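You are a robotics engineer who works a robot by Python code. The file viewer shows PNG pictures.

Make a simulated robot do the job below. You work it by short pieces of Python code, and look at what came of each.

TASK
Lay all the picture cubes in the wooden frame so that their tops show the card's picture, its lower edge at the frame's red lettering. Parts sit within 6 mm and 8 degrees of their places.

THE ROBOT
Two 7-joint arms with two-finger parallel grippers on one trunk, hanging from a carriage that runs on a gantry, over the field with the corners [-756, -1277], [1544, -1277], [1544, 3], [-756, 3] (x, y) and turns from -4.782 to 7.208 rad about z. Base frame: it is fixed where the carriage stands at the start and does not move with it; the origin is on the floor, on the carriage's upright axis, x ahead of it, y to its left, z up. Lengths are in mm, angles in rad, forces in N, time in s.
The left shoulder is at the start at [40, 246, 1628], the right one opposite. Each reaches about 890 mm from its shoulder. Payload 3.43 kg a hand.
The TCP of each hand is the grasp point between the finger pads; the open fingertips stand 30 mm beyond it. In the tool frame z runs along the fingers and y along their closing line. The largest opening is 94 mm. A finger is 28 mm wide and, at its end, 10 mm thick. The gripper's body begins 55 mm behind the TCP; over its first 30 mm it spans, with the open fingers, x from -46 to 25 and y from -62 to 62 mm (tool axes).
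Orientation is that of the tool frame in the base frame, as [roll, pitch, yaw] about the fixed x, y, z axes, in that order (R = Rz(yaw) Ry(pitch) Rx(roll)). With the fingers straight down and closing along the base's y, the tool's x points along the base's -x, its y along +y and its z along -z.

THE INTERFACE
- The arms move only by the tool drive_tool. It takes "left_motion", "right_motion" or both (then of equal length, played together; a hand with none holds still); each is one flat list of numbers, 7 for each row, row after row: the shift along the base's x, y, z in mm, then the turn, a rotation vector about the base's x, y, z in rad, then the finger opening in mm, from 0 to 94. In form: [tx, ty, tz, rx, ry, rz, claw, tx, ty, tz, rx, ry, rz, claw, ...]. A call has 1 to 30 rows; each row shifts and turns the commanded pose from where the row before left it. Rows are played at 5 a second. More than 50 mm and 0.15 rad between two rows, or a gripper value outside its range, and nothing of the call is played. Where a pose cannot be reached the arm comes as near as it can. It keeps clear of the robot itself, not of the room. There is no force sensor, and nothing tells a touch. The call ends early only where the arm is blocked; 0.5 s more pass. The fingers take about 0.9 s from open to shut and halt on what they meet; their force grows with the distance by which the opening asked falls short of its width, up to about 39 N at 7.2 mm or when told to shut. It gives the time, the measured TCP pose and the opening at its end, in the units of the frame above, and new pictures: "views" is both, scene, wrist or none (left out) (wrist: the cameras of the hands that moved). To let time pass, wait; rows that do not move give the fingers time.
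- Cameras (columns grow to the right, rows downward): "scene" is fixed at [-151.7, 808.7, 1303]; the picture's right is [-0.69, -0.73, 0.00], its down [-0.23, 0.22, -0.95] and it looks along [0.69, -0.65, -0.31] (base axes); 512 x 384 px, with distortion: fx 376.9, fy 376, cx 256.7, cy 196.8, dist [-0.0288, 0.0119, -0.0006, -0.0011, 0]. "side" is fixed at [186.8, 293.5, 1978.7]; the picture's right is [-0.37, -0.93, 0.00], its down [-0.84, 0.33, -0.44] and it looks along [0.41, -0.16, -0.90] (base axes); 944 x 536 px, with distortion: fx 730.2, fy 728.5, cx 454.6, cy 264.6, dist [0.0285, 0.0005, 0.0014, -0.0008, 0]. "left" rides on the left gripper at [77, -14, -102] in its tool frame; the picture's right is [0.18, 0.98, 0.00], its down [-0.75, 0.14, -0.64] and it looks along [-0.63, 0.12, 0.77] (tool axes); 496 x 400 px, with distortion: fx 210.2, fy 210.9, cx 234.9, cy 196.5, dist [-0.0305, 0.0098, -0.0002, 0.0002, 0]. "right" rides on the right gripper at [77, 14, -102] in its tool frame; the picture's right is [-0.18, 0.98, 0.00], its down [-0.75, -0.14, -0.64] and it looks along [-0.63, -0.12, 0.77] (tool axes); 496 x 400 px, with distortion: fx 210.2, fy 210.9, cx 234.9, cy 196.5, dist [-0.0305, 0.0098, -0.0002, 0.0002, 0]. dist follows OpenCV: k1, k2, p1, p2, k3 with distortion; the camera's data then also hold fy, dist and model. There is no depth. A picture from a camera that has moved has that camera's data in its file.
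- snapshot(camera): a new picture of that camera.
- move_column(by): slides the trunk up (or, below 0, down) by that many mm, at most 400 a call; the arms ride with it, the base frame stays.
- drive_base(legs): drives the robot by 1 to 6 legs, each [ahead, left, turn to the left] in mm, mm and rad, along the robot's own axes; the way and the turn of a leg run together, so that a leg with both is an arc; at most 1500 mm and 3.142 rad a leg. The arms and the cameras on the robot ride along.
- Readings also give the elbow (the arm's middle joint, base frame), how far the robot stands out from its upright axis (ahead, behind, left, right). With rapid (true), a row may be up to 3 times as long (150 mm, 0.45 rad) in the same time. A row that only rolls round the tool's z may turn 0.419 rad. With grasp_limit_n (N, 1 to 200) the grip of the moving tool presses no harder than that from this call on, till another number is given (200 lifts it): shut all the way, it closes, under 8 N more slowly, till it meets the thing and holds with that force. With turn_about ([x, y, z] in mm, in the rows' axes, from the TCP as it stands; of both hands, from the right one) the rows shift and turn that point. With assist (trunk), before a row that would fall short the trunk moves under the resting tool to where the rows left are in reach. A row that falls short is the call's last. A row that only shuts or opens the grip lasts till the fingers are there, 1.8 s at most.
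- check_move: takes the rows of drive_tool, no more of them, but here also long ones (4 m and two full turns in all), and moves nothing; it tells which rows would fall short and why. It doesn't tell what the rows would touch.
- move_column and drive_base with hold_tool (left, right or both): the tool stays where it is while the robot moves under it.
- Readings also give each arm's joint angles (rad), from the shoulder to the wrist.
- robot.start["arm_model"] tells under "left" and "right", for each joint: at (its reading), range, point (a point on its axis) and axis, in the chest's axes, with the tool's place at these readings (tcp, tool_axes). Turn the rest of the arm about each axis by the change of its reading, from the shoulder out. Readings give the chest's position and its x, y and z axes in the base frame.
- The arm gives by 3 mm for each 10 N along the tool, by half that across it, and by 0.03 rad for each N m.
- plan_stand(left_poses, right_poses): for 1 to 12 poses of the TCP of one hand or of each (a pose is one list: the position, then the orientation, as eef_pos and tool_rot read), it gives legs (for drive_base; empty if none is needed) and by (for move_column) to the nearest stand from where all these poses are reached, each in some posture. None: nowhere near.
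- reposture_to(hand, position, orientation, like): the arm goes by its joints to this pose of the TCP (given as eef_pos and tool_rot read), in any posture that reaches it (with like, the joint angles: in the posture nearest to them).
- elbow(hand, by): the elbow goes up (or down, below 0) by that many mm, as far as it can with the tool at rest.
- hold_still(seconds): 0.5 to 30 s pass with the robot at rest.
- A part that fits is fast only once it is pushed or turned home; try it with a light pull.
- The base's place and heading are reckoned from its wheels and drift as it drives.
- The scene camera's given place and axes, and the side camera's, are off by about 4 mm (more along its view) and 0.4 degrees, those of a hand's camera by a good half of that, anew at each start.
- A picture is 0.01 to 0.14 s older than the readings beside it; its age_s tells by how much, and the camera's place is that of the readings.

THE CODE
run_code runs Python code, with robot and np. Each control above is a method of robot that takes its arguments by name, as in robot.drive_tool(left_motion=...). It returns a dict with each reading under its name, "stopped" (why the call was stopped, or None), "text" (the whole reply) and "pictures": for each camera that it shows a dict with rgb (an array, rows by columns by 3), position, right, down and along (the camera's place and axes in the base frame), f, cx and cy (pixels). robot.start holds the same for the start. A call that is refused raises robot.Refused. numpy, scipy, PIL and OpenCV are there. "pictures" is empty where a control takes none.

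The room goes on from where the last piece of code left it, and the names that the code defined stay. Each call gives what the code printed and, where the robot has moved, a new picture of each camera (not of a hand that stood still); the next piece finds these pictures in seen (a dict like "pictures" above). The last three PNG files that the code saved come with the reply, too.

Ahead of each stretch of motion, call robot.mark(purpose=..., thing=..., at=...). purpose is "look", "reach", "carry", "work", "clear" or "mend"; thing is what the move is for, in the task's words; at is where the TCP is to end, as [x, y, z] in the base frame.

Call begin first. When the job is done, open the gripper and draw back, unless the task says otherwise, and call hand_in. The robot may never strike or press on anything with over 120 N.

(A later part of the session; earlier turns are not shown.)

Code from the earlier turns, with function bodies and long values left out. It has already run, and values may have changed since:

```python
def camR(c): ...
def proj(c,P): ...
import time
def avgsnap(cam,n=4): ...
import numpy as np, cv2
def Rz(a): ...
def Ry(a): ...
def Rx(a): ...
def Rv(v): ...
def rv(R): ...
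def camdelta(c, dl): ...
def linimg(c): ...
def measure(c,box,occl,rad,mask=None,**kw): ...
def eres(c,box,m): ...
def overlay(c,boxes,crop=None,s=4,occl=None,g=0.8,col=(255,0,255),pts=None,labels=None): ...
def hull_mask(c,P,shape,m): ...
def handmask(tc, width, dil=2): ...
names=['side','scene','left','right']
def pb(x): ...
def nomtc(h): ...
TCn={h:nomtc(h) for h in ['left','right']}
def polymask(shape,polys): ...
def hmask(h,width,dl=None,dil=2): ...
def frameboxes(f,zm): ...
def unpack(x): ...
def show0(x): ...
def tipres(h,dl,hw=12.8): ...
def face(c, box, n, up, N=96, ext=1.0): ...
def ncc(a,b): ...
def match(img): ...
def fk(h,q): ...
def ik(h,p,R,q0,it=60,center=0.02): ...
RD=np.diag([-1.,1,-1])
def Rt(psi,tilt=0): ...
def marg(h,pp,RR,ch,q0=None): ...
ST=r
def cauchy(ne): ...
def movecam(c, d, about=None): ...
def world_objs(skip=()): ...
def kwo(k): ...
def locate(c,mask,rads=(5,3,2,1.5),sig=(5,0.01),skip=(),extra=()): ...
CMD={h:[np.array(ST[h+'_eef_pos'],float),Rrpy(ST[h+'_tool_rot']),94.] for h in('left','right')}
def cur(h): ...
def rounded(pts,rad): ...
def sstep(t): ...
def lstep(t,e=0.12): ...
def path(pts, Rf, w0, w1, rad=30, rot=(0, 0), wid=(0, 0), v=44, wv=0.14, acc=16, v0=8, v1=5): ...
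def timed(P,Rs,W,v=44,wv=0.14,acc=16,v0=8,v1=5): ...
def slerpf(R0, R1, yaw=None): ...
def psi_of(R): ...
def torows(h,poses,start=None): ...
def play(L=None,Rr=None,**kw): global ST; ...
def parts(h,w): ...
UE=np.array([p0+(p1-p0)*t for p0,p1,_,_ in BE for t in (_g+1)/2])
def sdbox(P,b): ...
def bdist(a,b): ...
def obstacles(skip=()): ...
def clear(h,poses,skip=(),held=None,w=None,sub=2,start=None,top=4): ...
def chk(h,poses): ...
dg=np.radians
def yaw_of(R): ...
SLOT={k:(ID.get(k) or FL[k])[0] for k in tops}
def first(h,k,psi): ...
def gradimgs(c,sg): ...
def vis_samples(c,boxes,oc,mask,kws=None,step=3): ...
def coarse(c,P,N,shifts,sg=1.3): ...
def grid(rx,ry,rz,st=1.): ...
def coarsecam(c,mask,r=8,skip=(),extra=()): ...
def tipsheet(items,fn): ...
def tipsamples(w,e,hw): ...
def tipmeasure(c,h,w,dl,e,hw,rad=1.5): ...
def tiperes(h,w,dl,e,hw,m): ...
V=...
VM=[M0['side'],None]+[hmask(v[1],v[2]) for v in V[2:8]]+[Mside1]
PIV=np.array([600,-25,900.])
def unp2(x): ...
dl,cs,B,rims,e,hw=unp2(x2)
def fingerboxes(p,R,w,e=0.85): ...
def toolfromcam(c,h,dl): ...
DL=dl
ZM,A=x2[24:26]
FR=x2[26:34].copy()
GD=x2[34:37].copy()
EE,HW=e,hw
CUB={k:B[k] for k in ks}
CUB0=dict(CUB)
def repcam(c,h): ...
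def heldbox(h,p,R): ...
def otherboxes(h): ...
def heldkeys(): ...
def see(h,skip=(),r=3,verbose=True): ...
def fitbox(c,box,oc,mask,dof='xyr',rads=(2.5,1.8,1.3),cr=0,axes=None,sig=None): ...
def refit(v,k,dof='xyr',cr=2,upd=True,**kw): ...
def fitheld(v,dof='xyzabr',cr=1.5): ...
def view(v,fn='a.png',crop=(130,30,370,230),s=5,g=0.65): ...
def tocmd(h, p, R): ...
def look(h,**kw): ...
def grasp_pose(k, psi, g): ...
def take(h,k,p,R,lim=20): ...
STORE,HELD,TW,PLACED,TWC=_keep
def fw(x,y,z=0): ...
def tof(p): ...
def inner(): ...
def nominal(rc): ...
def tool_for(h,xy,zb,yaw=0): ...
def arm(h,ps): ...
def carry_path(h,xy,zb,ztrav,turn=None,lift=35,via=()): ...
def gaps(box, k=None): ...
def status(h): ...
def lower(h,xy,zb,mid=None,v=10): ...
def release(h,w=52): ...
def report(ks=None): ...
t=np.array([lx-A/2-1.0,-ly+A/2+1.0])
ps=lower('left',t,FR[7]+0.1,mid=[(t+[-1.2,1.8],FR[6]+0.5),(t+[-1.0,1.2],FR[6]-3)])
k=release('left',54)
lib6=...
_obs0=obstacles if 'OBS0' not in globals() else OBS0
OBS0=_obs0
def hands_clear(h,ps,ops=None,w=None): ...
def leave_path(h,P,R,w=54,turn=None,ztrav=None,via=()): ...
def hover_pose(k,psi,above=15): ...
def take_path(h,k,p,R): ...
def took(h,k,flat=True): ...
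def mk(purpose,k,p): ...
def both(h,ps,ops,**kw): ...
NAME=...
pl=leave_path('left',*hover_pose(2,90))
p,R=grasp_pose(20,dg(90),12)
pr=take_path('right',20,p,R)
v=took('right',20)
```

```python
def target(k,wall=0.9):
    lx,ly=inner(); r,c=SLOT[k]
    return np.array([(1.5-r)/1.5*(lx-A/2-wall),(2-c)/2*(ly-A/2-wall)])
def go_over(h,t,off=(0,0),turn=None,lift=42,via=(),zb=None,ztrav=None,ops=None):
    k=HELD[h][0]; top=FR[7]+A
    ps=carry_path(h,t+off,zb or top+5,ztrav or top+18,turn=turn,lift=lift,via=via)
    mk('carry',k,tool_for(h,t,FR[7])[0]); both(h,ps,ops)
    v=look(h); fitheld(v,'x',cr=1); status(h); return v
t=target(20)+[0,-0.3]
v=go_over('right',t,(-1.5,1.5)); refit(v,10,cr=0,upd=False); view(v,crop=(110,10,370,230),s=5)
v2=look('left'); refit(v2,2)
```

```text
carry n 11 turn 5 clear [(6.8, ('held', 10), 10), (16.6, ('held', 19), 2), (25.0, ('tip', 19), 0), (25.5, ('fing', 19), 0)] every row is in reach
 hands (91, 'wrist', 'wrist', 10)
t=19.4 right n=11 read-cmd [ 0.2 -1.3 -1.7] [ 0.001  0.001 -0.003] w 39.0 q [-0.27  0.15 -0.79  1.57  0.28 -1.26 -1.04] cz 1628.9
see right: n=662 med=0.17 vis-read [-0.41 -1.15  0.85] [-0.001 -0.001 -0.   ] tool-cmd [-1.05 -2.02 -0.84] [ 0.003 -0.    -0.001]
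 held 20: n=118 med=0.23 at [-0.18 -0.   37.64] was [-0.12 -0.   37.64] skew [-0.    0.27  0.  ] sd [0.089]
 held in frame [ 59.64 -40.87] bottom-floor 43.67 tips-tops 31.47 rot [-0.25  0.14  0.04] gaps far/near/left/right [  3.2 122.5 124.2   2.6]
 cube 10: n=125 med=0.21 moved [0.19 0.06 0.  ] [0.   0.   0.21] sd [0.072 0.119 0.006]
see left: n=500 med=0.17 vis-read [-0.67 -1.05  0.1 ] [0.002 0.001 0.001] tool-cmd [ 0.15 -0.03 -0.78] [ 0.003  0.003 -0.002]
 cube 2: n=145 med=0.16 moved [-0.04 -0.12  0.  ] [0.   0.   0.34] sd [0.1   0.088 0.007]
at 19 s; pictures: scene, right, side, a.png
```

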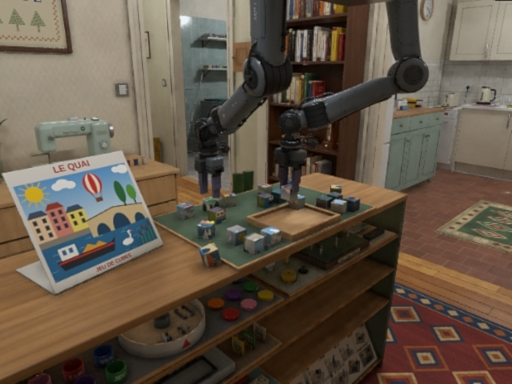

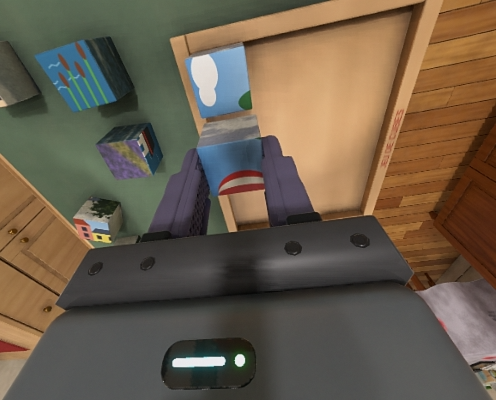

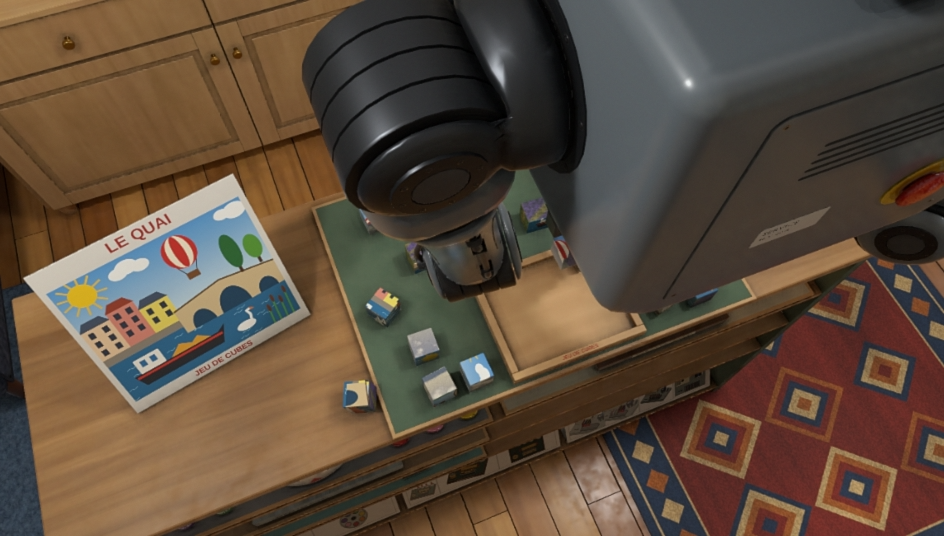

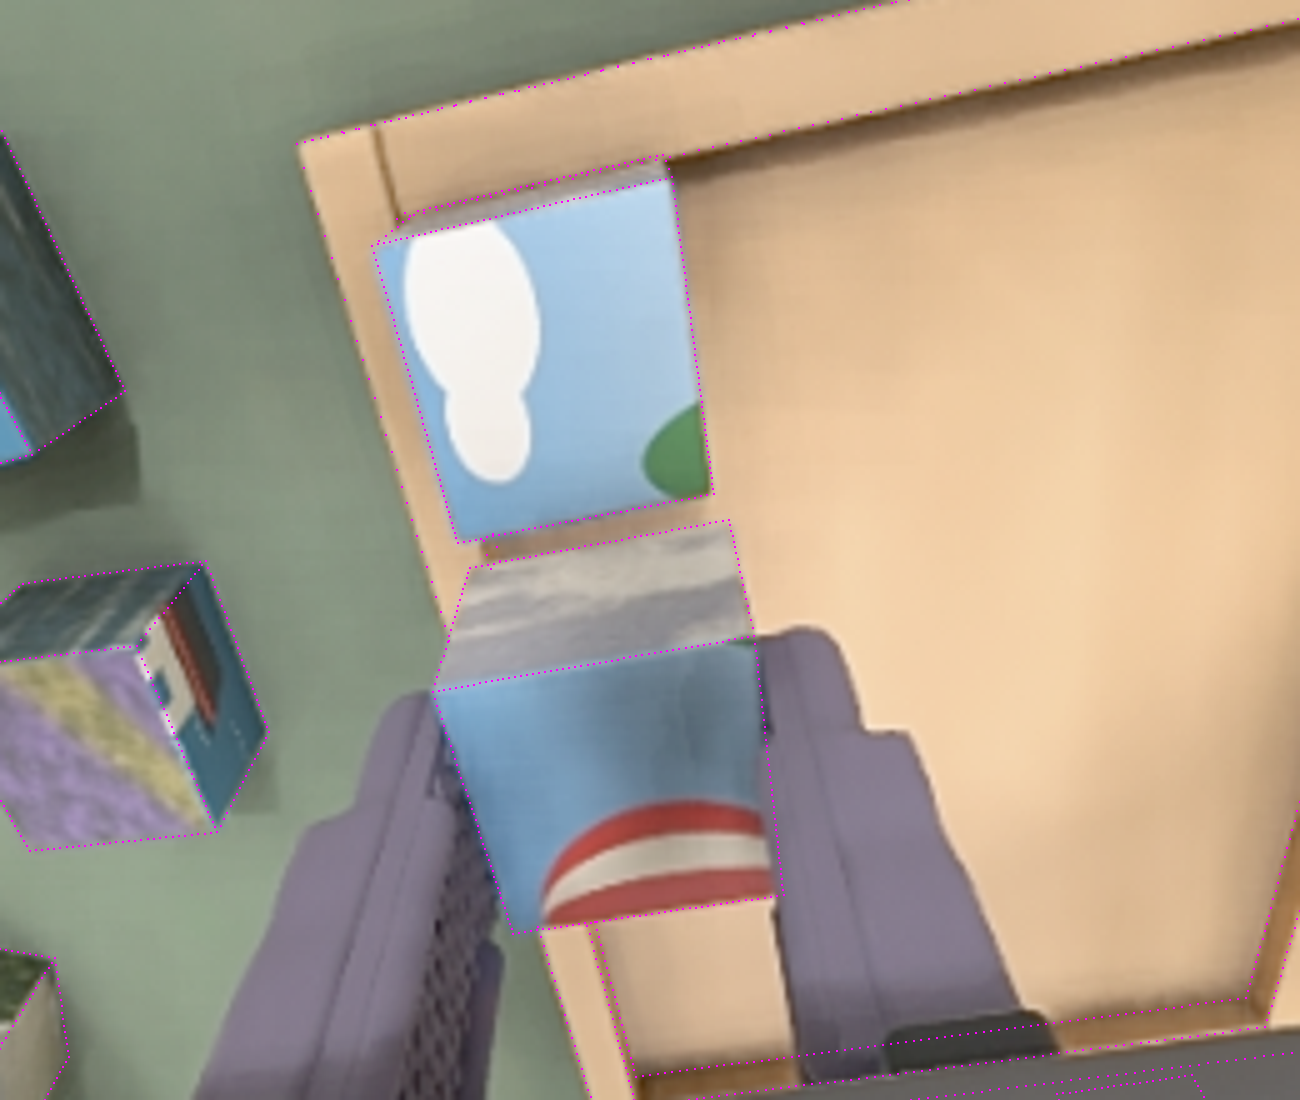

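```python
def set_down(h,t,off=(0,0),zb=None,off1=None):
    off=np.array(off,float); off1=off if off1 is None else np.array(off1,float)
    z1=FR[7]+0.1 if zb is None else zb; b=heldbox(h,*TW[h]); z0=b[0][2]-A/2
    mid=[]
    if z0>FR[7]+A+1: mid.append((t+off1,FR[7]+A+0.5))
    if z1<FR[6]-6: mid+= [(t+off,FR[6]+1),(t+off*0.8,FR[6]-3)]
    else: mid+=[(t+off,z1+8)]
    ps=lower(h,t,z1,mid=mid,v=12); play(**arm(h,ps))
    v=look(h); fitheld(v,'x',cr=1); status(h); return v
v=set_down('right',t,(-1.5,1.0)); refit(v,10,cr=0,upd=False); view(v,crop=(110,10,370,230),s=5)
```

```text
t=20.9 right n=6 read-cmd [ 0.8 -0.6 -0.9] [-0.002  0.004 -0.003] w 39.0 q [-0.25  0.09 -0.74  1.39  0.24 -1.14 -1.06] cz 1628.3
see right: n=715 med=0.19 vis-read [ 0.72 -1.22 -0.66] [-0.001 -0.004 -0.001] tool-cmd [-0.66 -1.59 -0.77] [-0.002  0.001 -0.   ]
 held 20: n=68 med=0.08 at [-0.03 -0.   37.64] was [-0.18 -0.   37.64] skew [-0.    0.27  0.  ] sd [0.069]
 held in frame [ 62.34 -41.44] bottom-floor 0.17 tips-tops -11.99 rot [-0.25  0.07  0.07] gaps far/near/left/right [  0.5 125.2 124.8   2. ]
 cube 10: n=160 med=0.21 moved [0.13 0.   0.  ] [0.   0.   0.48] sd [0.062 0.062 0.005]
at 21 s; pictures: scene, right, side, a.png
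```

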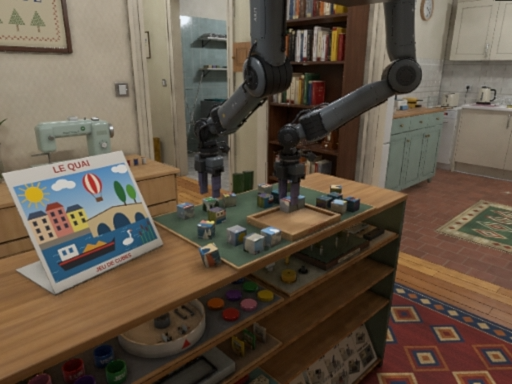

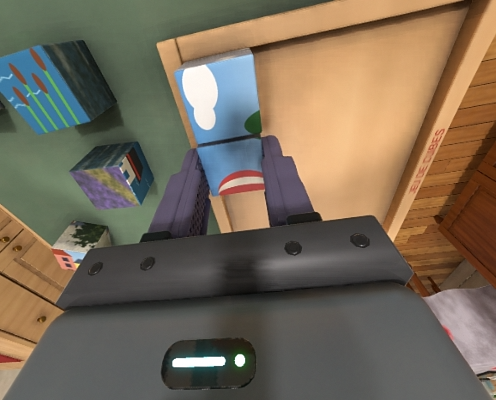

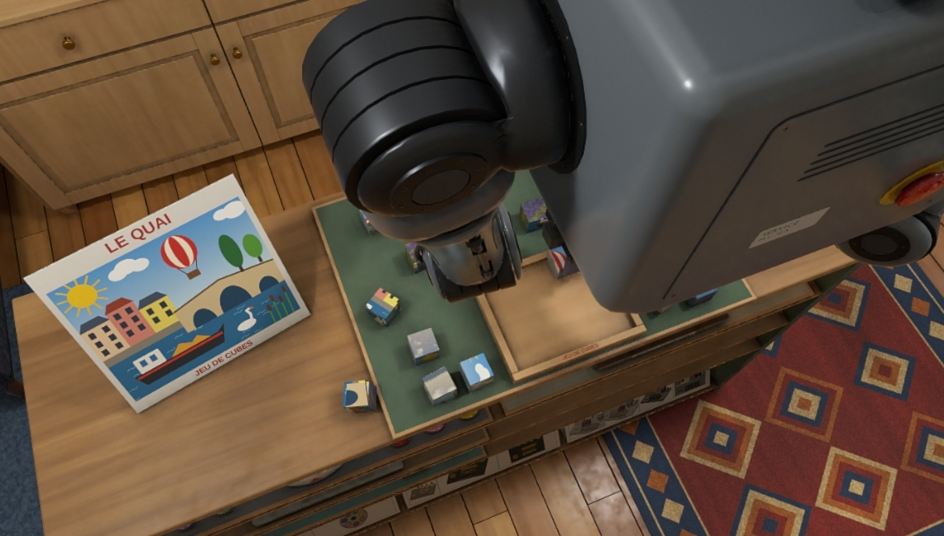

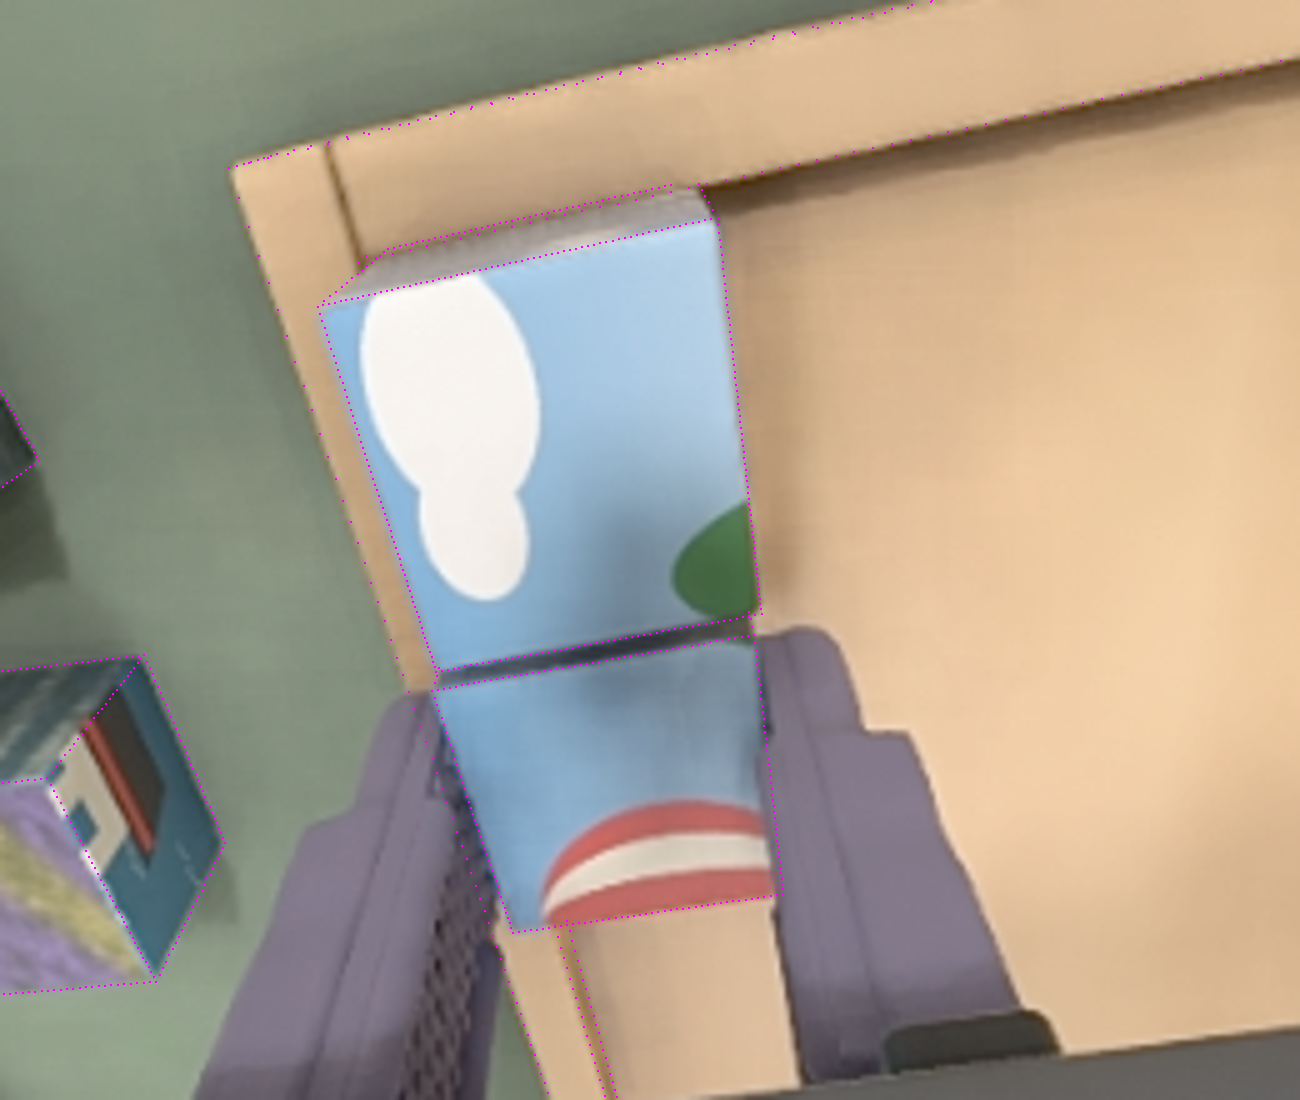

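```python
def let_go(h,w=54):
    mk('clear',HELD[h][0],CMD[h][0]); k=release(h,w)
    v=look(h,skip=[k]); refit(v,k,cr=1); report([k]); return v
def swap(h,knext,psinext,k,psi,g=12,w=54,above=15,**kw):
    # h leaves for knext; the other hand takes k
    o='left' if h=='right' else 'right'
    v=look(o,verbose=False); refit(v,k)
    pl=leave_path(h,*hover_pose(knext,psinext,above),w=w,**kw)
    p,R=grasp_pose(k,dg(psi),g); pt=take_path(o,k,p,R)
    mk('reach',k,p); both(o,pt,pl,grasp_limit_n=20)
    assert 37.5<ST[o+'_width']<41
    return took(o,k)
let_go('right')
swap('right',15,40,2,90)
t=target(2)
v=go_over('left',t,(-1.2,1.5)); refit(v,10,cr=0); refit(v,20,cr=0); status('left'); view(v,crop=(110,10,370,230),s=4)
```

```text
t=21.7 right n=1 read-cmd [ 0.7 -0.8 -0.7] [ 0.004 -0.004 -0.003] w 54.2 q [-0.25  0.09 -0.74  1.39  0.24 -1.13 -1.06] cz 1628.3
see right: n=703 med=0.19 vis-read [-0.82 -2.43  1.14] [-0.001 -0.002 -0.002] tool-cmd [-0.73 -1.74 -0.59] [ 0.005 -0.005 -0.001]
 cube 20: n=119 med=0.19 moved [-0.45 -0.25  0.  ] [ 0.    0.   -0.37] sd [0.1   0.079 0.006]
  20 (0, 3) [ 61.89 -41.69] off nominal [ 0.3 -0.6] yaw -0.30 gaps [  0.9 124.7 125.    1.8]
 cube 2: n=144 med=0.17 moved [-0.03 -0.05  0.  ] [ 0.    0.   -0.04] sd [0.102 0.09  0.007]
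 leave n 10 turn -50 clear [(6.0, ('tip', 20), 0), (8.9, ('fing', 20), 0), (11.0, ('tip', 10), 0), (12.8, ('fing', 10), 0)] every row is in reach
 take clear [(7.0, ('tip', 2), 2), (7.0, ('fing', 2), 2), (28.1, ('tip', 'mat'), 2)]
 hands (90, 'wrist', 'wrist', 0)
t=24.1 left n=10 read-cmd [ 1.5 -1.4 -1.1] [ 0.005 -0.002  0.002] w 38.7 q [ 0.12 -0.18 -0.14  0.94  0.34 -1.06  1.48] cz 1628.3
t=24.1 right n=10 read-cmd [-2.5 -2.2 -1.3] [-0.    -0.003  0.003] w 54.2 q [-0.48 -0.1   0.26  1.62 -0.08 -1.13 -0.92] cz 1628.3
see left: n=353 med=0.19 vis-read [-1.04 -0.53  0.43] [0.001 0.002 0.001] tool-cmd [ 0.36 -1.39 -1.24] [0.008 0.001 0.002]
 cube was at [-1.07  0.11 37.3 ] skew [-0.12  0.3   0.21]
 held 2: n=112 med=0.28 at [-0.65  0.   37.3 ] was [-1.07  0.   37.3 ] skew [ 0.   0.3 -0. ] sd [0.107]
 carry n 16 turn -92 clear [(6.8, ('held', 10), 15), (7.0, ('held', 20), 15), (28.3, ('held', 3), 3), (30.5, ('held', 6), 9)] every row is in reach
 hands (77, 'body', 'wrist', 15)
t=27.8 left n=16 read-cmd [ 0.8 -2.   0.2] [ 0.    -0.004  0.   ] w 38.7 q [-0.06  0.03 -1.18  1.35  0.18 -1.29  1.01] cz 1628.7
see left: n=945 med=0.19 vis-read [-0.45  0.12 -0.81] [ 0.003 -0.002  0.002] tool-cmd [ 0.79 -1.84  0.76] [ 0.002 -0.006  0.002]
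 held 2: n=111 med=0.41 at [-0.47  0.   37.3 ] was [-0.65  0.   37.3 ] skew [-0.   0.3 -0. ] sd [0.115]
 held in frame [ 19.65 -81.42] bottom-floor 46.50 tips-tops 33.95 rot [ 0.08  0.1  -0.02] gaps far/near/left/right [  2.1  82.5 164.8   2. ]
 cube 10: n=19 med=0.21 moved [-0.77  0.03  0.  ] [ 0.    0.   -2.68] sd [0.347 2.998 0.025]
 cube 20: n=7 med=0.06 moved [ 0.12 -0.    0.  ] [ 0.    0.   -0.14] sd [0.632 3.    0.051]
 held in frame [ 19.65 -81.42] bottom-floor 46.50 tips-tops 33.95 rot [ 0.08  0.1  -0.02] gaps far/near/left/right [  0.5  82.5 164.8   2. ]
at 28 s; pictures: scene, right, left, side, a.png
```

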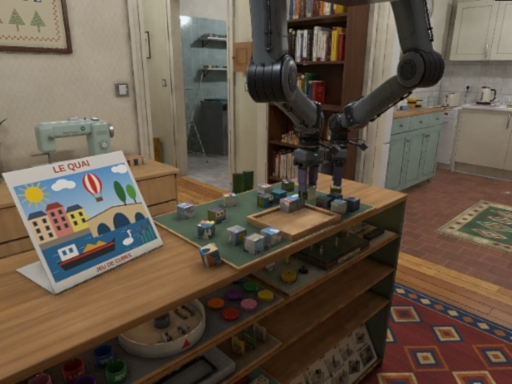

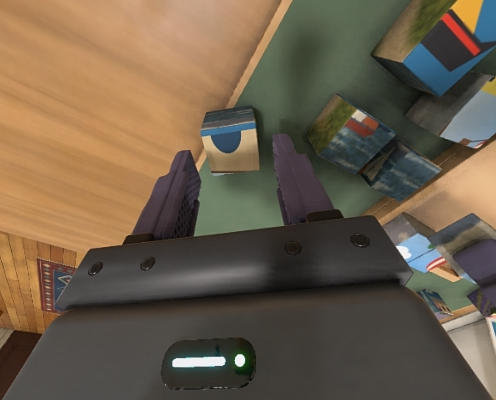

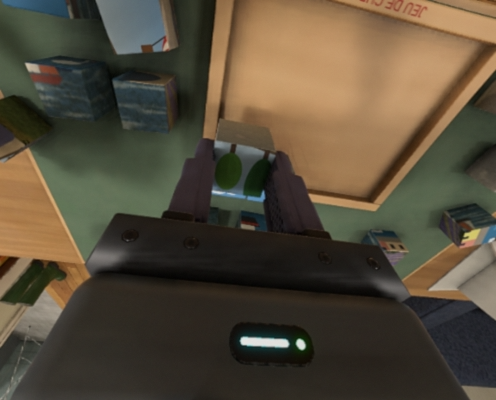

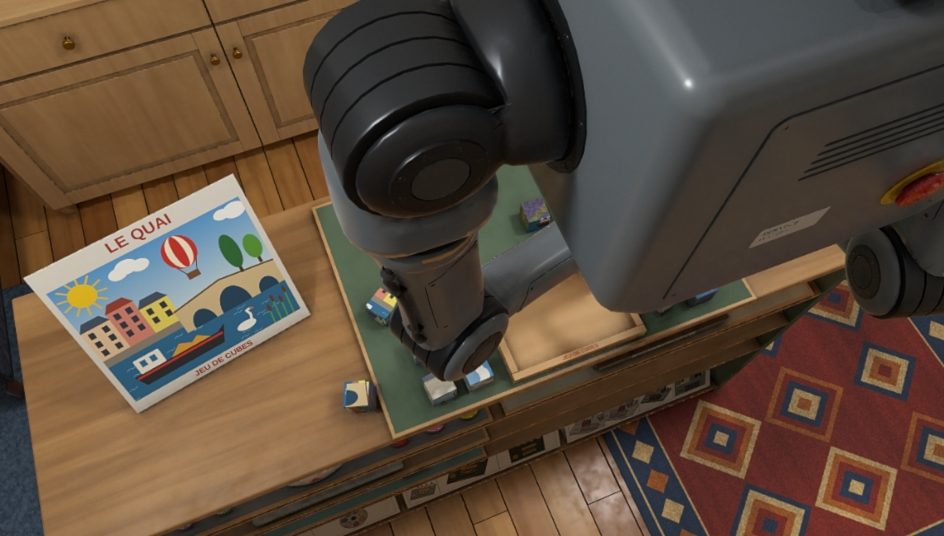

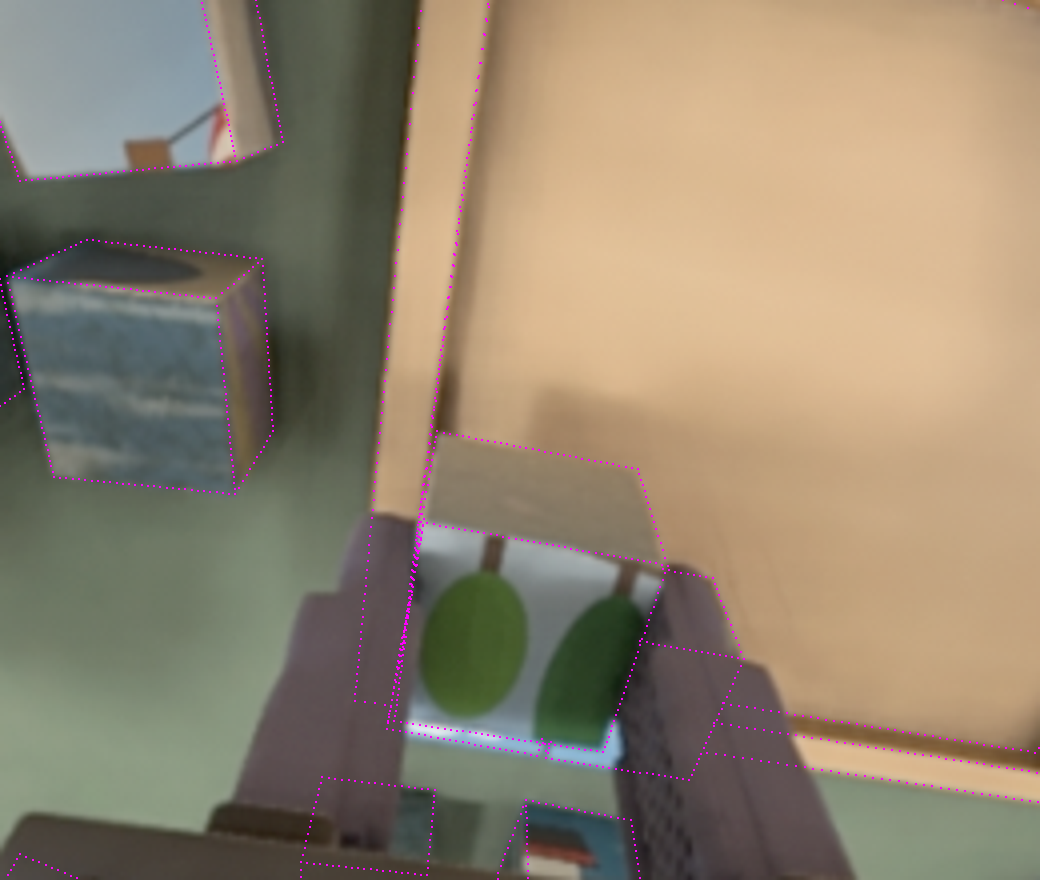

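```python
def setf(k,x,y,yaw): CUB[k]=(fw(x,y,FR[7]+A/2),Rz(FR[2]+dg(yaw)),np.ones(3)*A/2)
setf(10,61.45,-83.1,0.4); setf(20,62.0,-41.6,-0.2); v['cub'][10]=CUB[10]; v['cub'][20]=CUB[20]
def refit(v,k,dof='xyr',cr=2,upd=True,quiet=False,**kw):
    h=v['h']; O,oc=world_objs([k]+heldkeys()); oc=oc+v['ex']
    if HELD[h]: b=heldbox(h,v['p'],v['R']); oc.append((b[0],b[1],b[2]+1.5))
    try: b,ne,md,sd=fitbox(v['c'],CUB[k],oc,v['mask'],dof,cr=cr,**kw)
    except ValueError: return CUB[k]
    good=ne>=55 and (dof!='xyr' or sd[:2].max()<0.25)
    if good or not quiet: print(f' cube {k}: n={ne} med={md:.2f} moved',(b[0]-CUB[k][0]).round(2),np.degrees(rv(b[1]@CUB[k][1].T)).round(2),'sd',sd.round(2),'' if good else 'WEAK')
    if upd and good: CUB[k]=b; v['cub'][k]=b
    return b
t=target(2)+[-0.3,0]
v=set_down('left',t,(-1.6,1.5)); view(v,crop=(150,60,350,230),s=5)
```

```text
t=29.4 left n=7 read-cmd [1.  0.1 0.2] [ 0.002 -0.001  0.   ] w 38.7 q [-0.05 -0.04 -1.14  1.13  0.16 -1.15  1.  ] cz 1628.9
see left: n=738 med=0.21 vis-read [-1.3   0.72 -1.17] [ 0.002 -0.002  0.001] tool-cmd [ 0.49 -0.51  0.77] [ 0.004 -0.002  0.001]
 held 2: n=108 med=0.26 at [-0.51  0.   37.3 ] was [-0.47  0.   37.3 ] skew [ 0.   0.3 -0. ] sd [0.103]
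 held in frame [ 19.94 -81.11] bottom-floor 0.11 tips-tops -12.42 rot [ 0.11  0.24 -0.02] gaps far/near/left/right [  1.8  82.7 164.5   2.3]
at 29 s; pictures: scene, left, side, a.png
```

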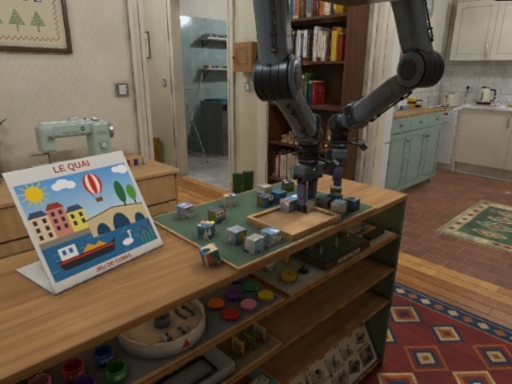

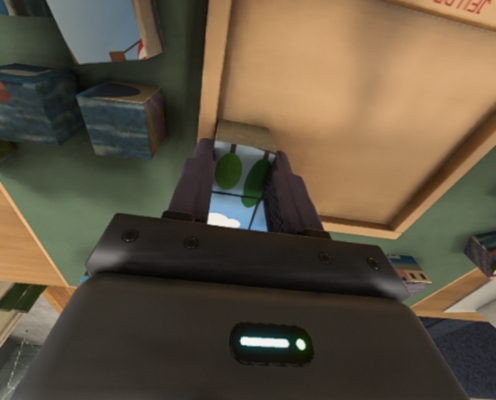

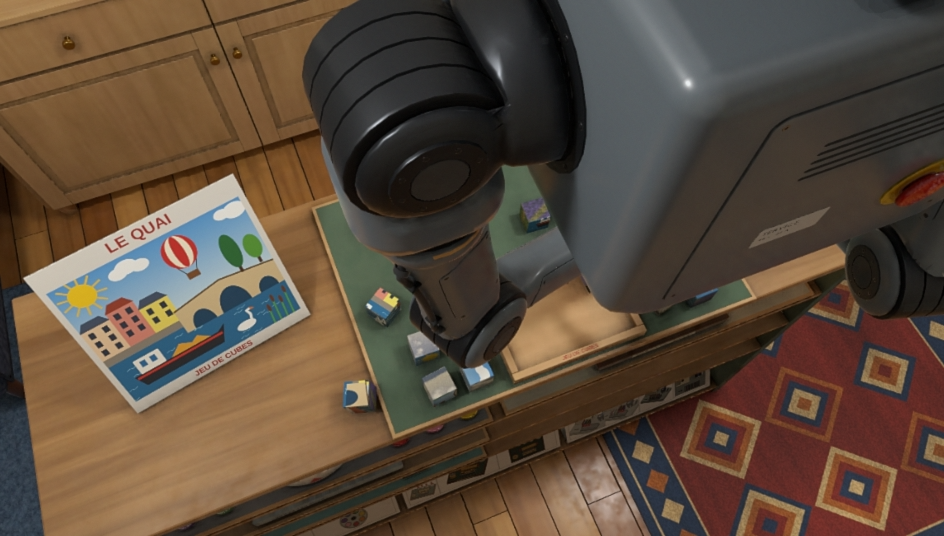

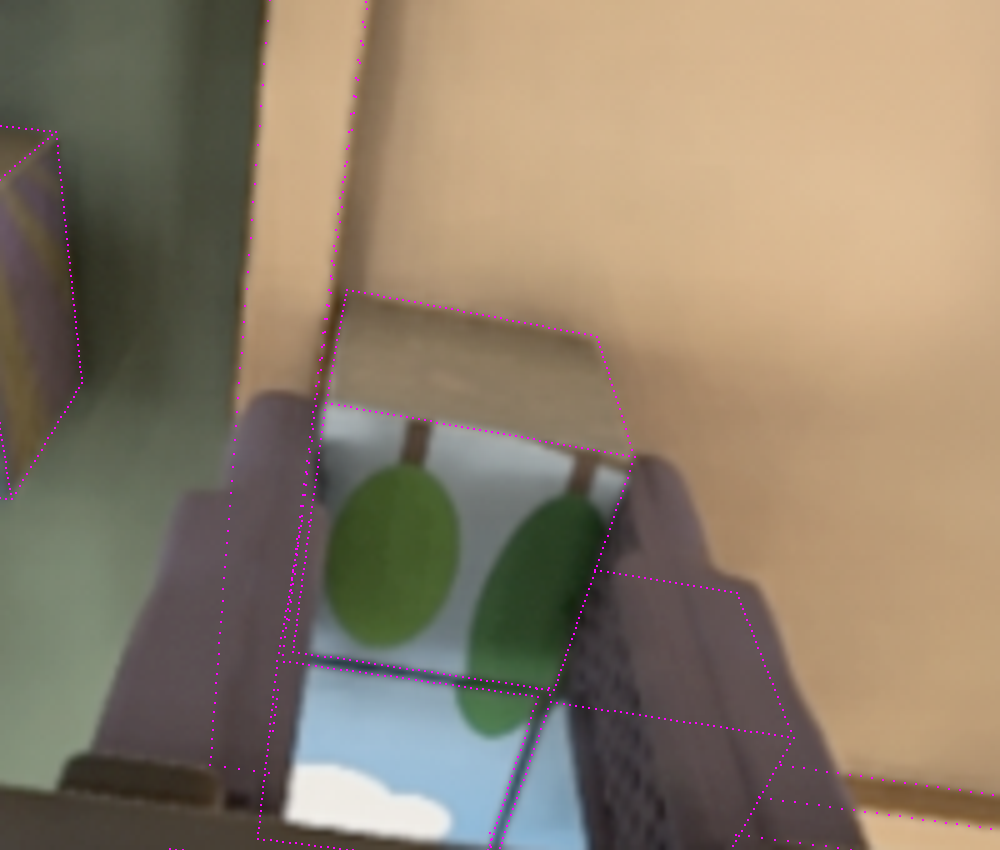

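```python
def let_go(h,t=None,w=54,tol=0.7,axes=(1,1),dz=0):
    k=HELD[h][0]; b=heldbox(h,*TW[h]); p,R,w0=cur(h); d=np.zeros(3); ps=[]
    if t is not None:
        e=(t-tof(b[0])[:2])*axes
        if np.abs(e).max()>tol or dz:
            d=Rz(FR[2])@np.r_[e,dz]; ps=[(p+d,R,w0)]; print(' snug',d.round(1))
    mk('clear',k,p+d)
    play(**arm(h,ps+[(p+d,R,w)]))
    HELD[h]=None; CUB[k]=(np.r_[(b[0]+d)[:2],FR[7]+A/2],Rz(yaw_of(b[1])),b[2]); PLACED.append(k)
    v=look(h,skip=[k]); refit(v,k,cr=1); report([k]); return v
v=let_go('left',t+[0,-0.1]); view(v,crop=(150,60,350,230),s=5)
```

```text
snug [ 0.4 -1.5  0. ]
t=30.4 left n=2 read-cmd [ 3.4 -1.2  0.3] [ 0.002 -0.001  0.   ] w 54.2 q [-0.05 -0.05 -1.14  1.12  0.15 -1.14  1.  ] cz 1628.7
see left: n=808 med=0.23 vis-read [ 0.08  0.6  -0.5 ] [ 0.003 -0.001  0.001] tool-cmd [ 1.7  -0.77 -0.24] [ 0.005 -0.003  0.002]
 cube 2: n=164 med=0.26 moved [0.53 0.01 0.  ] [ 0.    0.   -0.76] sd [0.09 0.12 0.01] 
  2 (1, 4) [ 20.89 -82.61] off nominal [ 0.4 -0.5] yaw -0.77 gaps [  0.6  83.5 165.8   0.5]
at 30 s; pictures: scene, left, side, a.png
```

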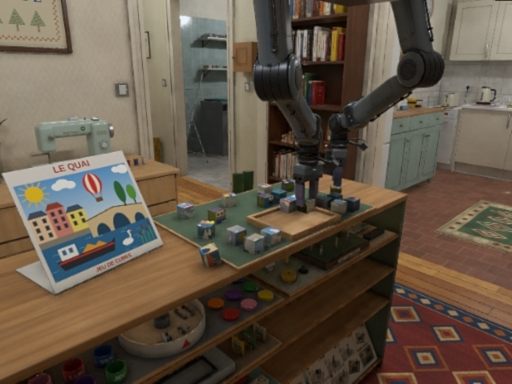

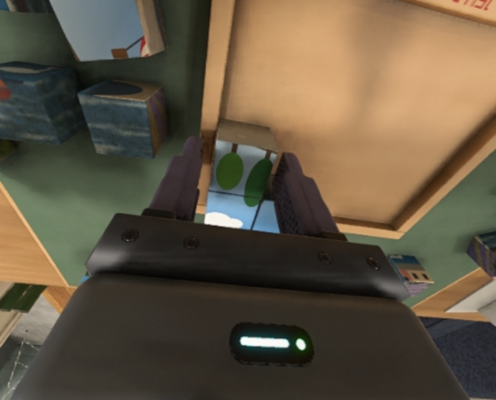

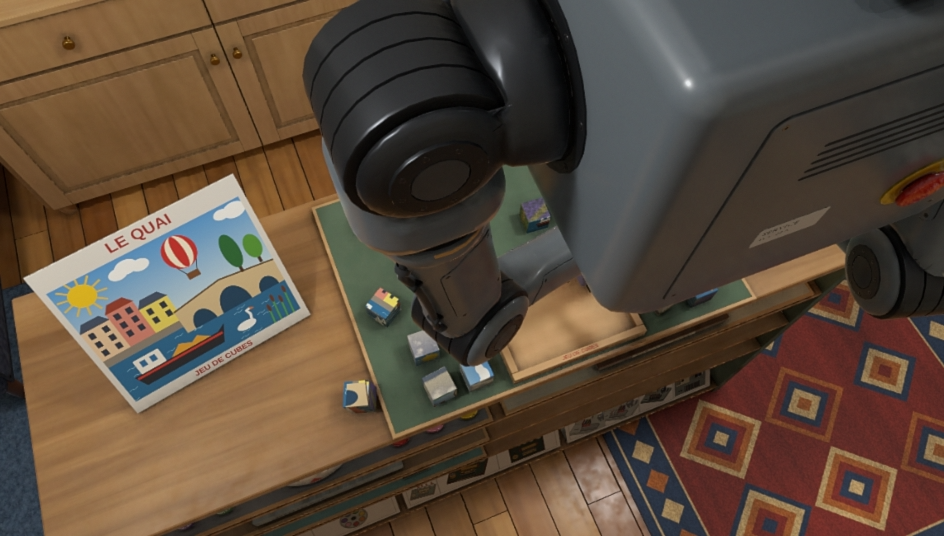

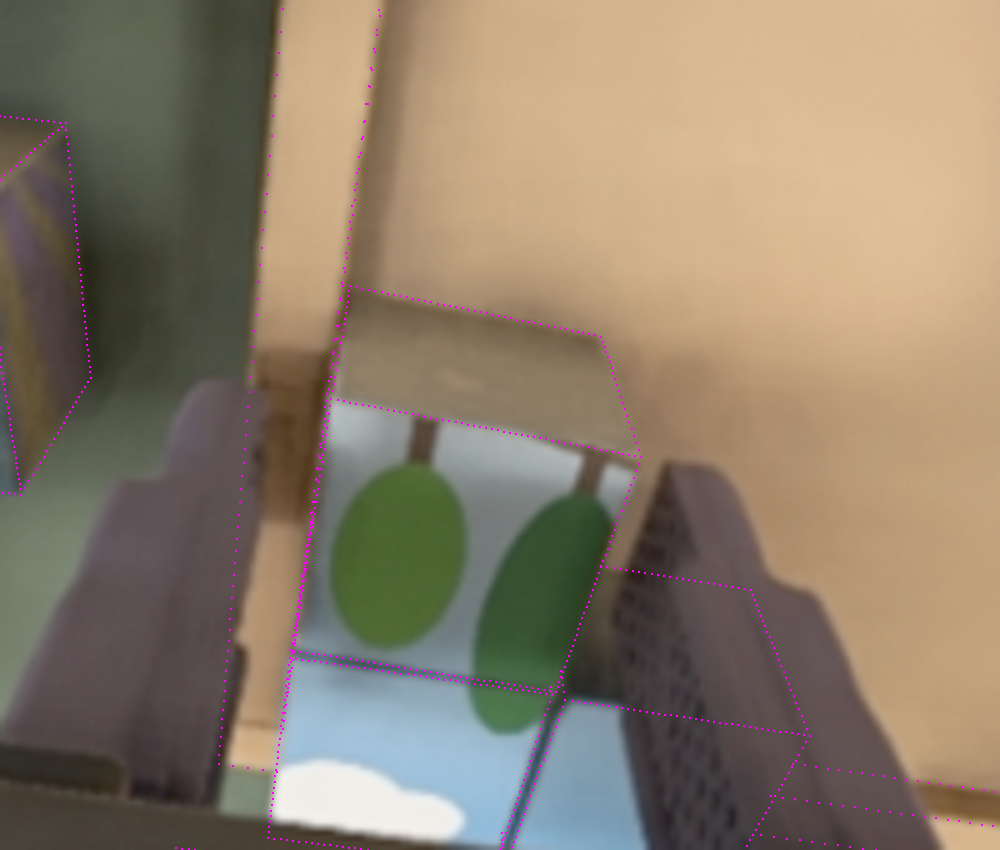

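```python
va,vb=STORE[-2],STORE[-1]
for vv in(va,vb): print(tof(vv['p']),tof(vv['c']['position']),np.degrees(rv(vv['R']@RD.T)),vv['cmd'][0])
k,hp,hR=va['held']; ba=(va['p']+va['R']@hp,va['R']@hR,np.ones(3)*A/2)
print(tof(ba[0]),tof(CUB[2][0]))
print(proj(va['c'],ba[0]+[0,0,A/2]),proj(vb['c'],CUB[2][0]+[0,0,A/2]))
print(va['R'].T@(ba[0]-va['p']),vb['R'].T@(CUB[2][0]-vb['p']))
# picture shift of the cube's top between the two pictures
ga=cv2.cvtColor(va['raw']['rgb'],cv2.COLOR_RGB2GRAY).astype(np.float32); gb=cv2.cvtColor(vb['raw']['rgb'],cv2.COLOR_RGB2GRAY).astype(np.float32)
def shift(a,b,box):
    x0,y0,x1,y1=box; W=np.float32([[1,0,x0],[0,1,y0]])
    _,W=cv2.findTransformECC(a[y0:y1,x0:x1],b,W,cv2.MOTION_TRANSLATION,(3,50,1e-5),None,3); return W[:,2]-[x0,y0]
print(shift(ga,gb,(218,146,262,190)),shift(ga,gb,(212,205,262,225)),shift(ga,gb,(110,225,200,260)))
view(vb,crop=(190,105,300,225),s=9)
```

```text
[ 19.387 -81.185 925.281] [ -57.165  -98.776 1028.99 ] [ 0.114 -0.061 -0.134] [ 576.897 -108.995  924.509]
[ 21.025 -82.953 924.265] [ -55.643 -100.623 1027.876] [ 0.143 -0.128 -0.113] [ 577.318 -110.504  924.509]
[ 19.938 -81.111 887.978] [ 20.893 -82.61  887.864]
[[239.936 171.665]] [[240.539 171.597]]
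[-0.512  0.    37.304] [ 0.213  0.252 36.402]
[1.278 0.513] [ 2.66  -0.389] [-0.057 -0.03 ]
at 30 s; pictures: a.png
```

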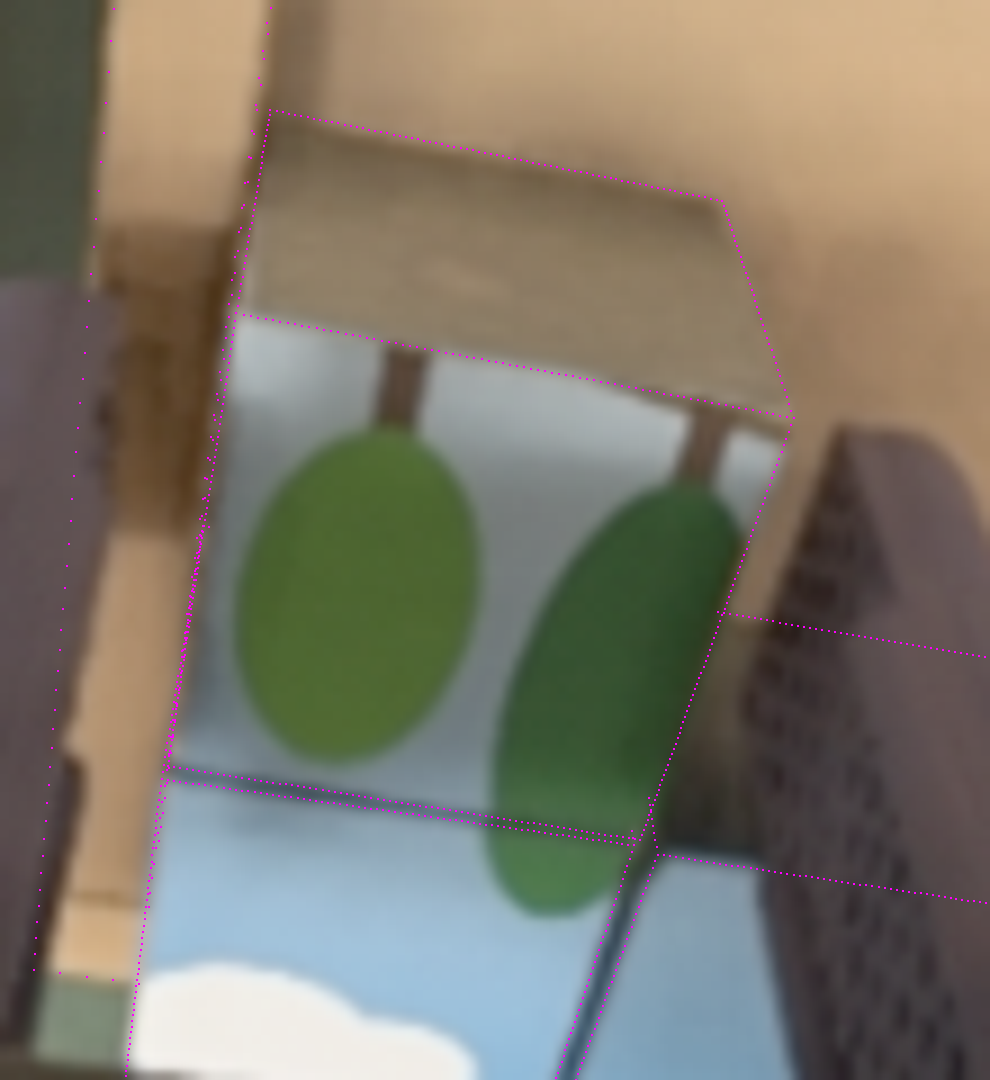

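```python
lib7=r'''
def lumsign(c,m):
    img=linimg(c); q=m['q']; n=m['n']
    f=lambda u:cv2.remap(img,u[:,None,0].astype(np.float32),u[:,None,1].astype(np.float32),cv2.INTER_LINEAR)[:,0]
    a,b=f(q+1.5*n),f(q-1.5*n); la,lb=a@[.3,.55,.15],b@[.3,.55,.15]
    return (la-lb)/(la+lb+10)
def global_ba(views,its=3,rad=1.4,usebias=True):
    # views: dict(raw,name,w,dr,mask,ex,cub{k:(key,box)},held,c)
    X={}; SG={}
    def add(k,v,s=None): X[k]=np.array(v,float); SG[k]=None if s is None else (np.zeros(len(v)),np.array(s,float))
    for n in names:
        f=1 if n in('side','scene') else .6; add('dl'+n,DL[n],[4*f]*3+[.007*f]*3); add('b'+n,[BIAS.get(n,0)],[1 if usebias else 1e-4])
    add('zm',[ZM]); add('a',[A]); add('fr',FR); add('gd',GD,[3,3,.005]); add('tip',[EE,HW]); base={}
    for i,v in enumerate(views):
        for k,(key,b) in v['cub'].items():
            if key not in X:
                base[key]=b; add(key,np.zeros(6 if key[0]=='t' else 3),[5,5,5,.1,.1,.1] if key[0]=='t' else [5,5,.1])
        if v['held']:
            key=('h',v['held'][0],v['hid'])
            if key not in X: base[key]=v['held']; add(key,np.zeros(3),[3,1.,.004])
        if v['w']:
            c0=repcam(v['raw'],v['name']) if v['dr'] else camdelta(v['raw'],DL[v['name']])
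            add(('v',i),np.r_[v['c']['position']-c0['position'],rv(camR(v['c']).T@camR(c0))],[.7]*3+[.0015]*3)
    def cam(i):
        v=views[i]; c=camdelta(v['raw'],X['dl'+v['name']])
        if v['dr']: G=X['gd']; c=movecam(c,np.r_[G[:2],0,0,0,G[2]],PIV)
        if v['w']: c=movecam(c,X['v',i])
        return c
    def box(key,i=None):
        a=X['a'][0]; hs=np.ones(3)*a/2
        if key in('out','in','fl'): return frameboxes(X['fr'],X['zm'][0])[('out','in','fl').index(key)]
        q=X[key]; b=base[key]
        if key[0]=='t': return (b[0]+q[:3],Rv(q[3:])@b[1],hs)
        if key[0]=='h': return (b[1]+[q[0],0,q[1]],Ry(q[2])@b[2],hs)
        return (np.r_[b[0][:2]+q[:2],(X['zm'][0] if key[0]=='m' else X['fr'][7])+a/2],Rz(q[2])@b[1],hs)
    off={}; n=0
    for k in X: off[k]=n; n+=len(X[k])
    for it in range(its):
        H=np.zeros((n,n)); g=np.zeros(n); allr=[]
        def acc(idx,J,r,robust=True):
            w=1/(1+r*r) if robust else np.ones(len(r)); H[np.ix_(idx,idx)]+=J.T@(J*w[:,None]); g[idx]+=J.T@(r*w)
        def vary(keys,f):
            out=[]
            for k in keys:
                for j in range(len(X[k])):
                    X[k][j]+=1e-4; out.append((off[k]+j,f())); X[k][j]-=1e-4
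            return out
        for i,v in enumerate(views):
            nm=v['name']; c=cam(i); ck=['dl'+nm]+(['gd'] if v['dr'] else [])+([('v',i)] if v['w'] else []); cv=vary(ck,lambda:cam(i))
            keys=[key for key,_ in v['cub'].values()]; oc=[box(k) for k in keys]+frameboxes(X['fr'],X['zm'][0])[3]; oc2=oc+v['ex']
            if v['held']:
                hk=('h',v['held'][0],v['hid']); p,R=toolfromcam(c,nm,X['dl'+nm]); hb=box(hk); oc2=oc2+[(p+R@hb[0],R@hb[1],hb[2]+2)]
            def block(c,cv,key,oc,mask):
                b=box(key); m=measure(c,b,oc,rad,mask,**kwo(key))
                if m is None: return
                ls=lumsign(c,m)*m['w']; r0=eres(c,b,m)
                bv=vary(['fr','zm'] if isinstance(key,str) else [key,'a']+(['zm'] if key[0]=='m' else ['fr'] if key[0]=='p' else []),lambda:box(key))
                J=np.array([(eres(cc,b,m)-r0)/1e-4 for _,cc in cv]+[(eres(c,bb,m)-r0)/1e-4 for _,bb in bv]+[ls]).T
                r=r0+ls*X['b'+nm][0]; acc([j for j,_ in cv+bv]+[off['b'+nm]],J/.4,r/.4); allr.append(r)
            for key in keys+['out','in','fl']: block(c,cv,key,oc2,v['mask'])
            if v['w']:
                tf=lambda:camdelta(dict(TCn[nm],rgb=v['raw']['rgb'],_lin=linimg(v['raw'])),X['dl'+nm])
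                if v['held']:
                    block(tf(),vary(['dl'+nm],tf),hk,[(R.T@(b[0]-p),R.T@b[1],b[2]) for b in oc],hmask(nm,v['w']+2,dil=1))
                else:
                    m=tipmeasure(v['raw'],nm,v['w'],X['dl'+nm],*X['tip']); ls=lumsign(v['raw'],m)[m['ok']]
                    f=lambda:tiperes(nm,v['w'],X['dl'+nm],*X['tip'],m); r0=f(); vv=vary(['dl'+nm,'tip'],f)
                    if len(r0): acc([j for j,_ in vv]+[off['b'+nm]],np.array([(r-r0)/1e-4 for _,r in vv]+[ls]).T/.4,(r0+ls*X['b'+nm][0])/.4)
        for k,s in SG.items():
            if s is not None: idx=list(range(off[k],off[k]+len(X[k]))); acc(idx,np.diag(2/s[1]),(X[k]-s[0])*2/s[1],False)
        Hi=np.linalg.inv(H+1e-9*np.eye(n)); d=-Hi@g
        for k in X: X[k]+=d[off[k]:off[k]+len(X[k])]
        allr=np.concatenate(allr); print(it,len(allr),'med %.3f'%np.median(np.abs(allr)),'zm',X['zm'],'a',X['a'],'fr',X['fr'],'gd',X['gd'],'tip',X['tip'],'bias',[round(X['b'+k][0],2) for k in names])
    sd=2*np.sqrt(np.diag(Hi)); print('sd zm,a',sd[off['zm']],sd[off['a']],'dl',sd[off['dlleft']:off['dlleft']+6])
    return X,box,cam
def store_views():
    out=[]
    for v in STORE:
        cb={}
        for k,b in v['cub'].items():
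            if v['held'] and v['held'][0]==k: continue
            if k in v.get('omit',()): continue
            inframe=b[0][2]>ZM+A/2+5
            moved=np.linalg.norm(b[0]-CUB0[k][0])>8 or np.abs(b[1]-CUB0[k][1]).max()>.3
            cb[k]=((('p',k) if inframe else ('m',k,1) if moved else ('t',k) if k in(14,15) else ('m',k,0)),b)
        out.append(dict(raw=v['raw'],name=v['h'],w=v['w'],dr=1,mask=v['mask'],ex=v['ex'],cub=cb,held=v['held'],hid=0 if not v['held'] else int(abs(v['held'][2][2,2])<.9),c=v['c']))
    return out
'''
open('lib7.py','w').write(lib7); exec(lib7); BIAS={}
V0=[dict(raw=c,name=nm,w=w,dr=dr,mask=VM[i],ex=[],cub={k:((('t',k) if k in(14,15) else ('m',k,0)),b) for k,b in CUB0.items()},held=None,c=cs[i]) for i,(c,nm,w,dr) in enumerate(V)]
t0=time.time(); VS=V0+store_views(); Xg,gbox,gcam=global_ba(VS,its=5); print(time.time()-t0,len(VS))
for n in names: print(n,Xg['dl'+n],DL[n])
for k in Xg:
    if k[0]=='h': print(k,gbox(k)[0],Xg[k])
```

```text
0 14814 med 0.176 zm [858.098] a [39.477] fr [558.391 -28.286  -0.002 188.291 229.471  11.41  879.356 868.361] gd [-0.325  0.017  0.001] tip [ 0.957 13.777] bias [np.float64(-0.14), np.float64(-0.29), np.float64(-0.27), np.float64(-0.17)]
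1 14818 med 0.153 zm [858.162] a [39.454] fr [558.417 -28.298  -0.002 188.248 229.44   11.361 879.484 868.417] gd [-0.268 -0.004  0.001] tip [ 0.971 13.786] bias [np.float64(-0.18), np.float64(-0.38), np.float64(-0.37), np.float64(-0.23)]
2 14824 med 0.150 zm [858.173] a [39.443] fr [558.423 -28.291  -0.002 188.23  229.421  11.337 879.52  868.415] gd [-0.257 -0.007  0.001] tip [ 0.969 13.785] bias [np.float64(-0.2), np.float64(-0.41), np.float64(-0.41), np.float64(-0.27)]
3 14806 med 0.147 zm [858.17] a [39.439] fr [558.429 -28.28   -0.002 188.226 229.414  11.327 879.529 868.401] gd [-0.249 -0.002  0.001] tip [ 0.968 13.786] bias [np.float64(-0.21), np.float64(-0.43), np.float64(-0.43), np.float64(-0.28)]
4 14815 med 0.147 zm [858.173] a [39.436] fr [558.431 -28.294  -0.002 188.223 229.405  11.321 879.534 868.394] gd [-0.246 -0.017  0.001] tip [ 0.968 13.785] bias [np.float64(-0.21), np.float64(-0.43), np.float64(-0.44), np.float64(-0.28)]
sd zm,a 0.3572839831682553 0.034190408772331427 dl [0.112 0.152 0.374 0.001 0.001 0.001]
17.819717168807983 25
side [-2.212  1.435  2.872  0.002 -0.001 -0.001] [-0.565  0.938  3.766  0.001 -0.002 -0.   ]
scene [-1.86  -0.014  0.802 -0.003  0.005 -0.004] [-0.899 -0.255  1.013 -0.003  0.005 -0.004]
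left [-3.597  0.884 -2.142  0.001 -0.002 -0.   ] [-3.453  1.111 -1.449  0.003 -0.004 -0.   ]
right [ 1.202  0.344  2.622 -0.005  0.001 -0.003] [ 1.123  0.207  3.431 -0.005  0.002 -0.003]
('h', 10, 0) [ 0.45   0.    38.477] [-0.089  0.075  0.   ]
('h', 20, 0) [ 0.339 -0.    36.825] [ 0.462 -0.816 -0.004]
('h', 2, 0) [-0.835  0.    37.655] [-0.181  0.352 -0.004]
at 30 s; pictures: none, as the robot has not moved
```

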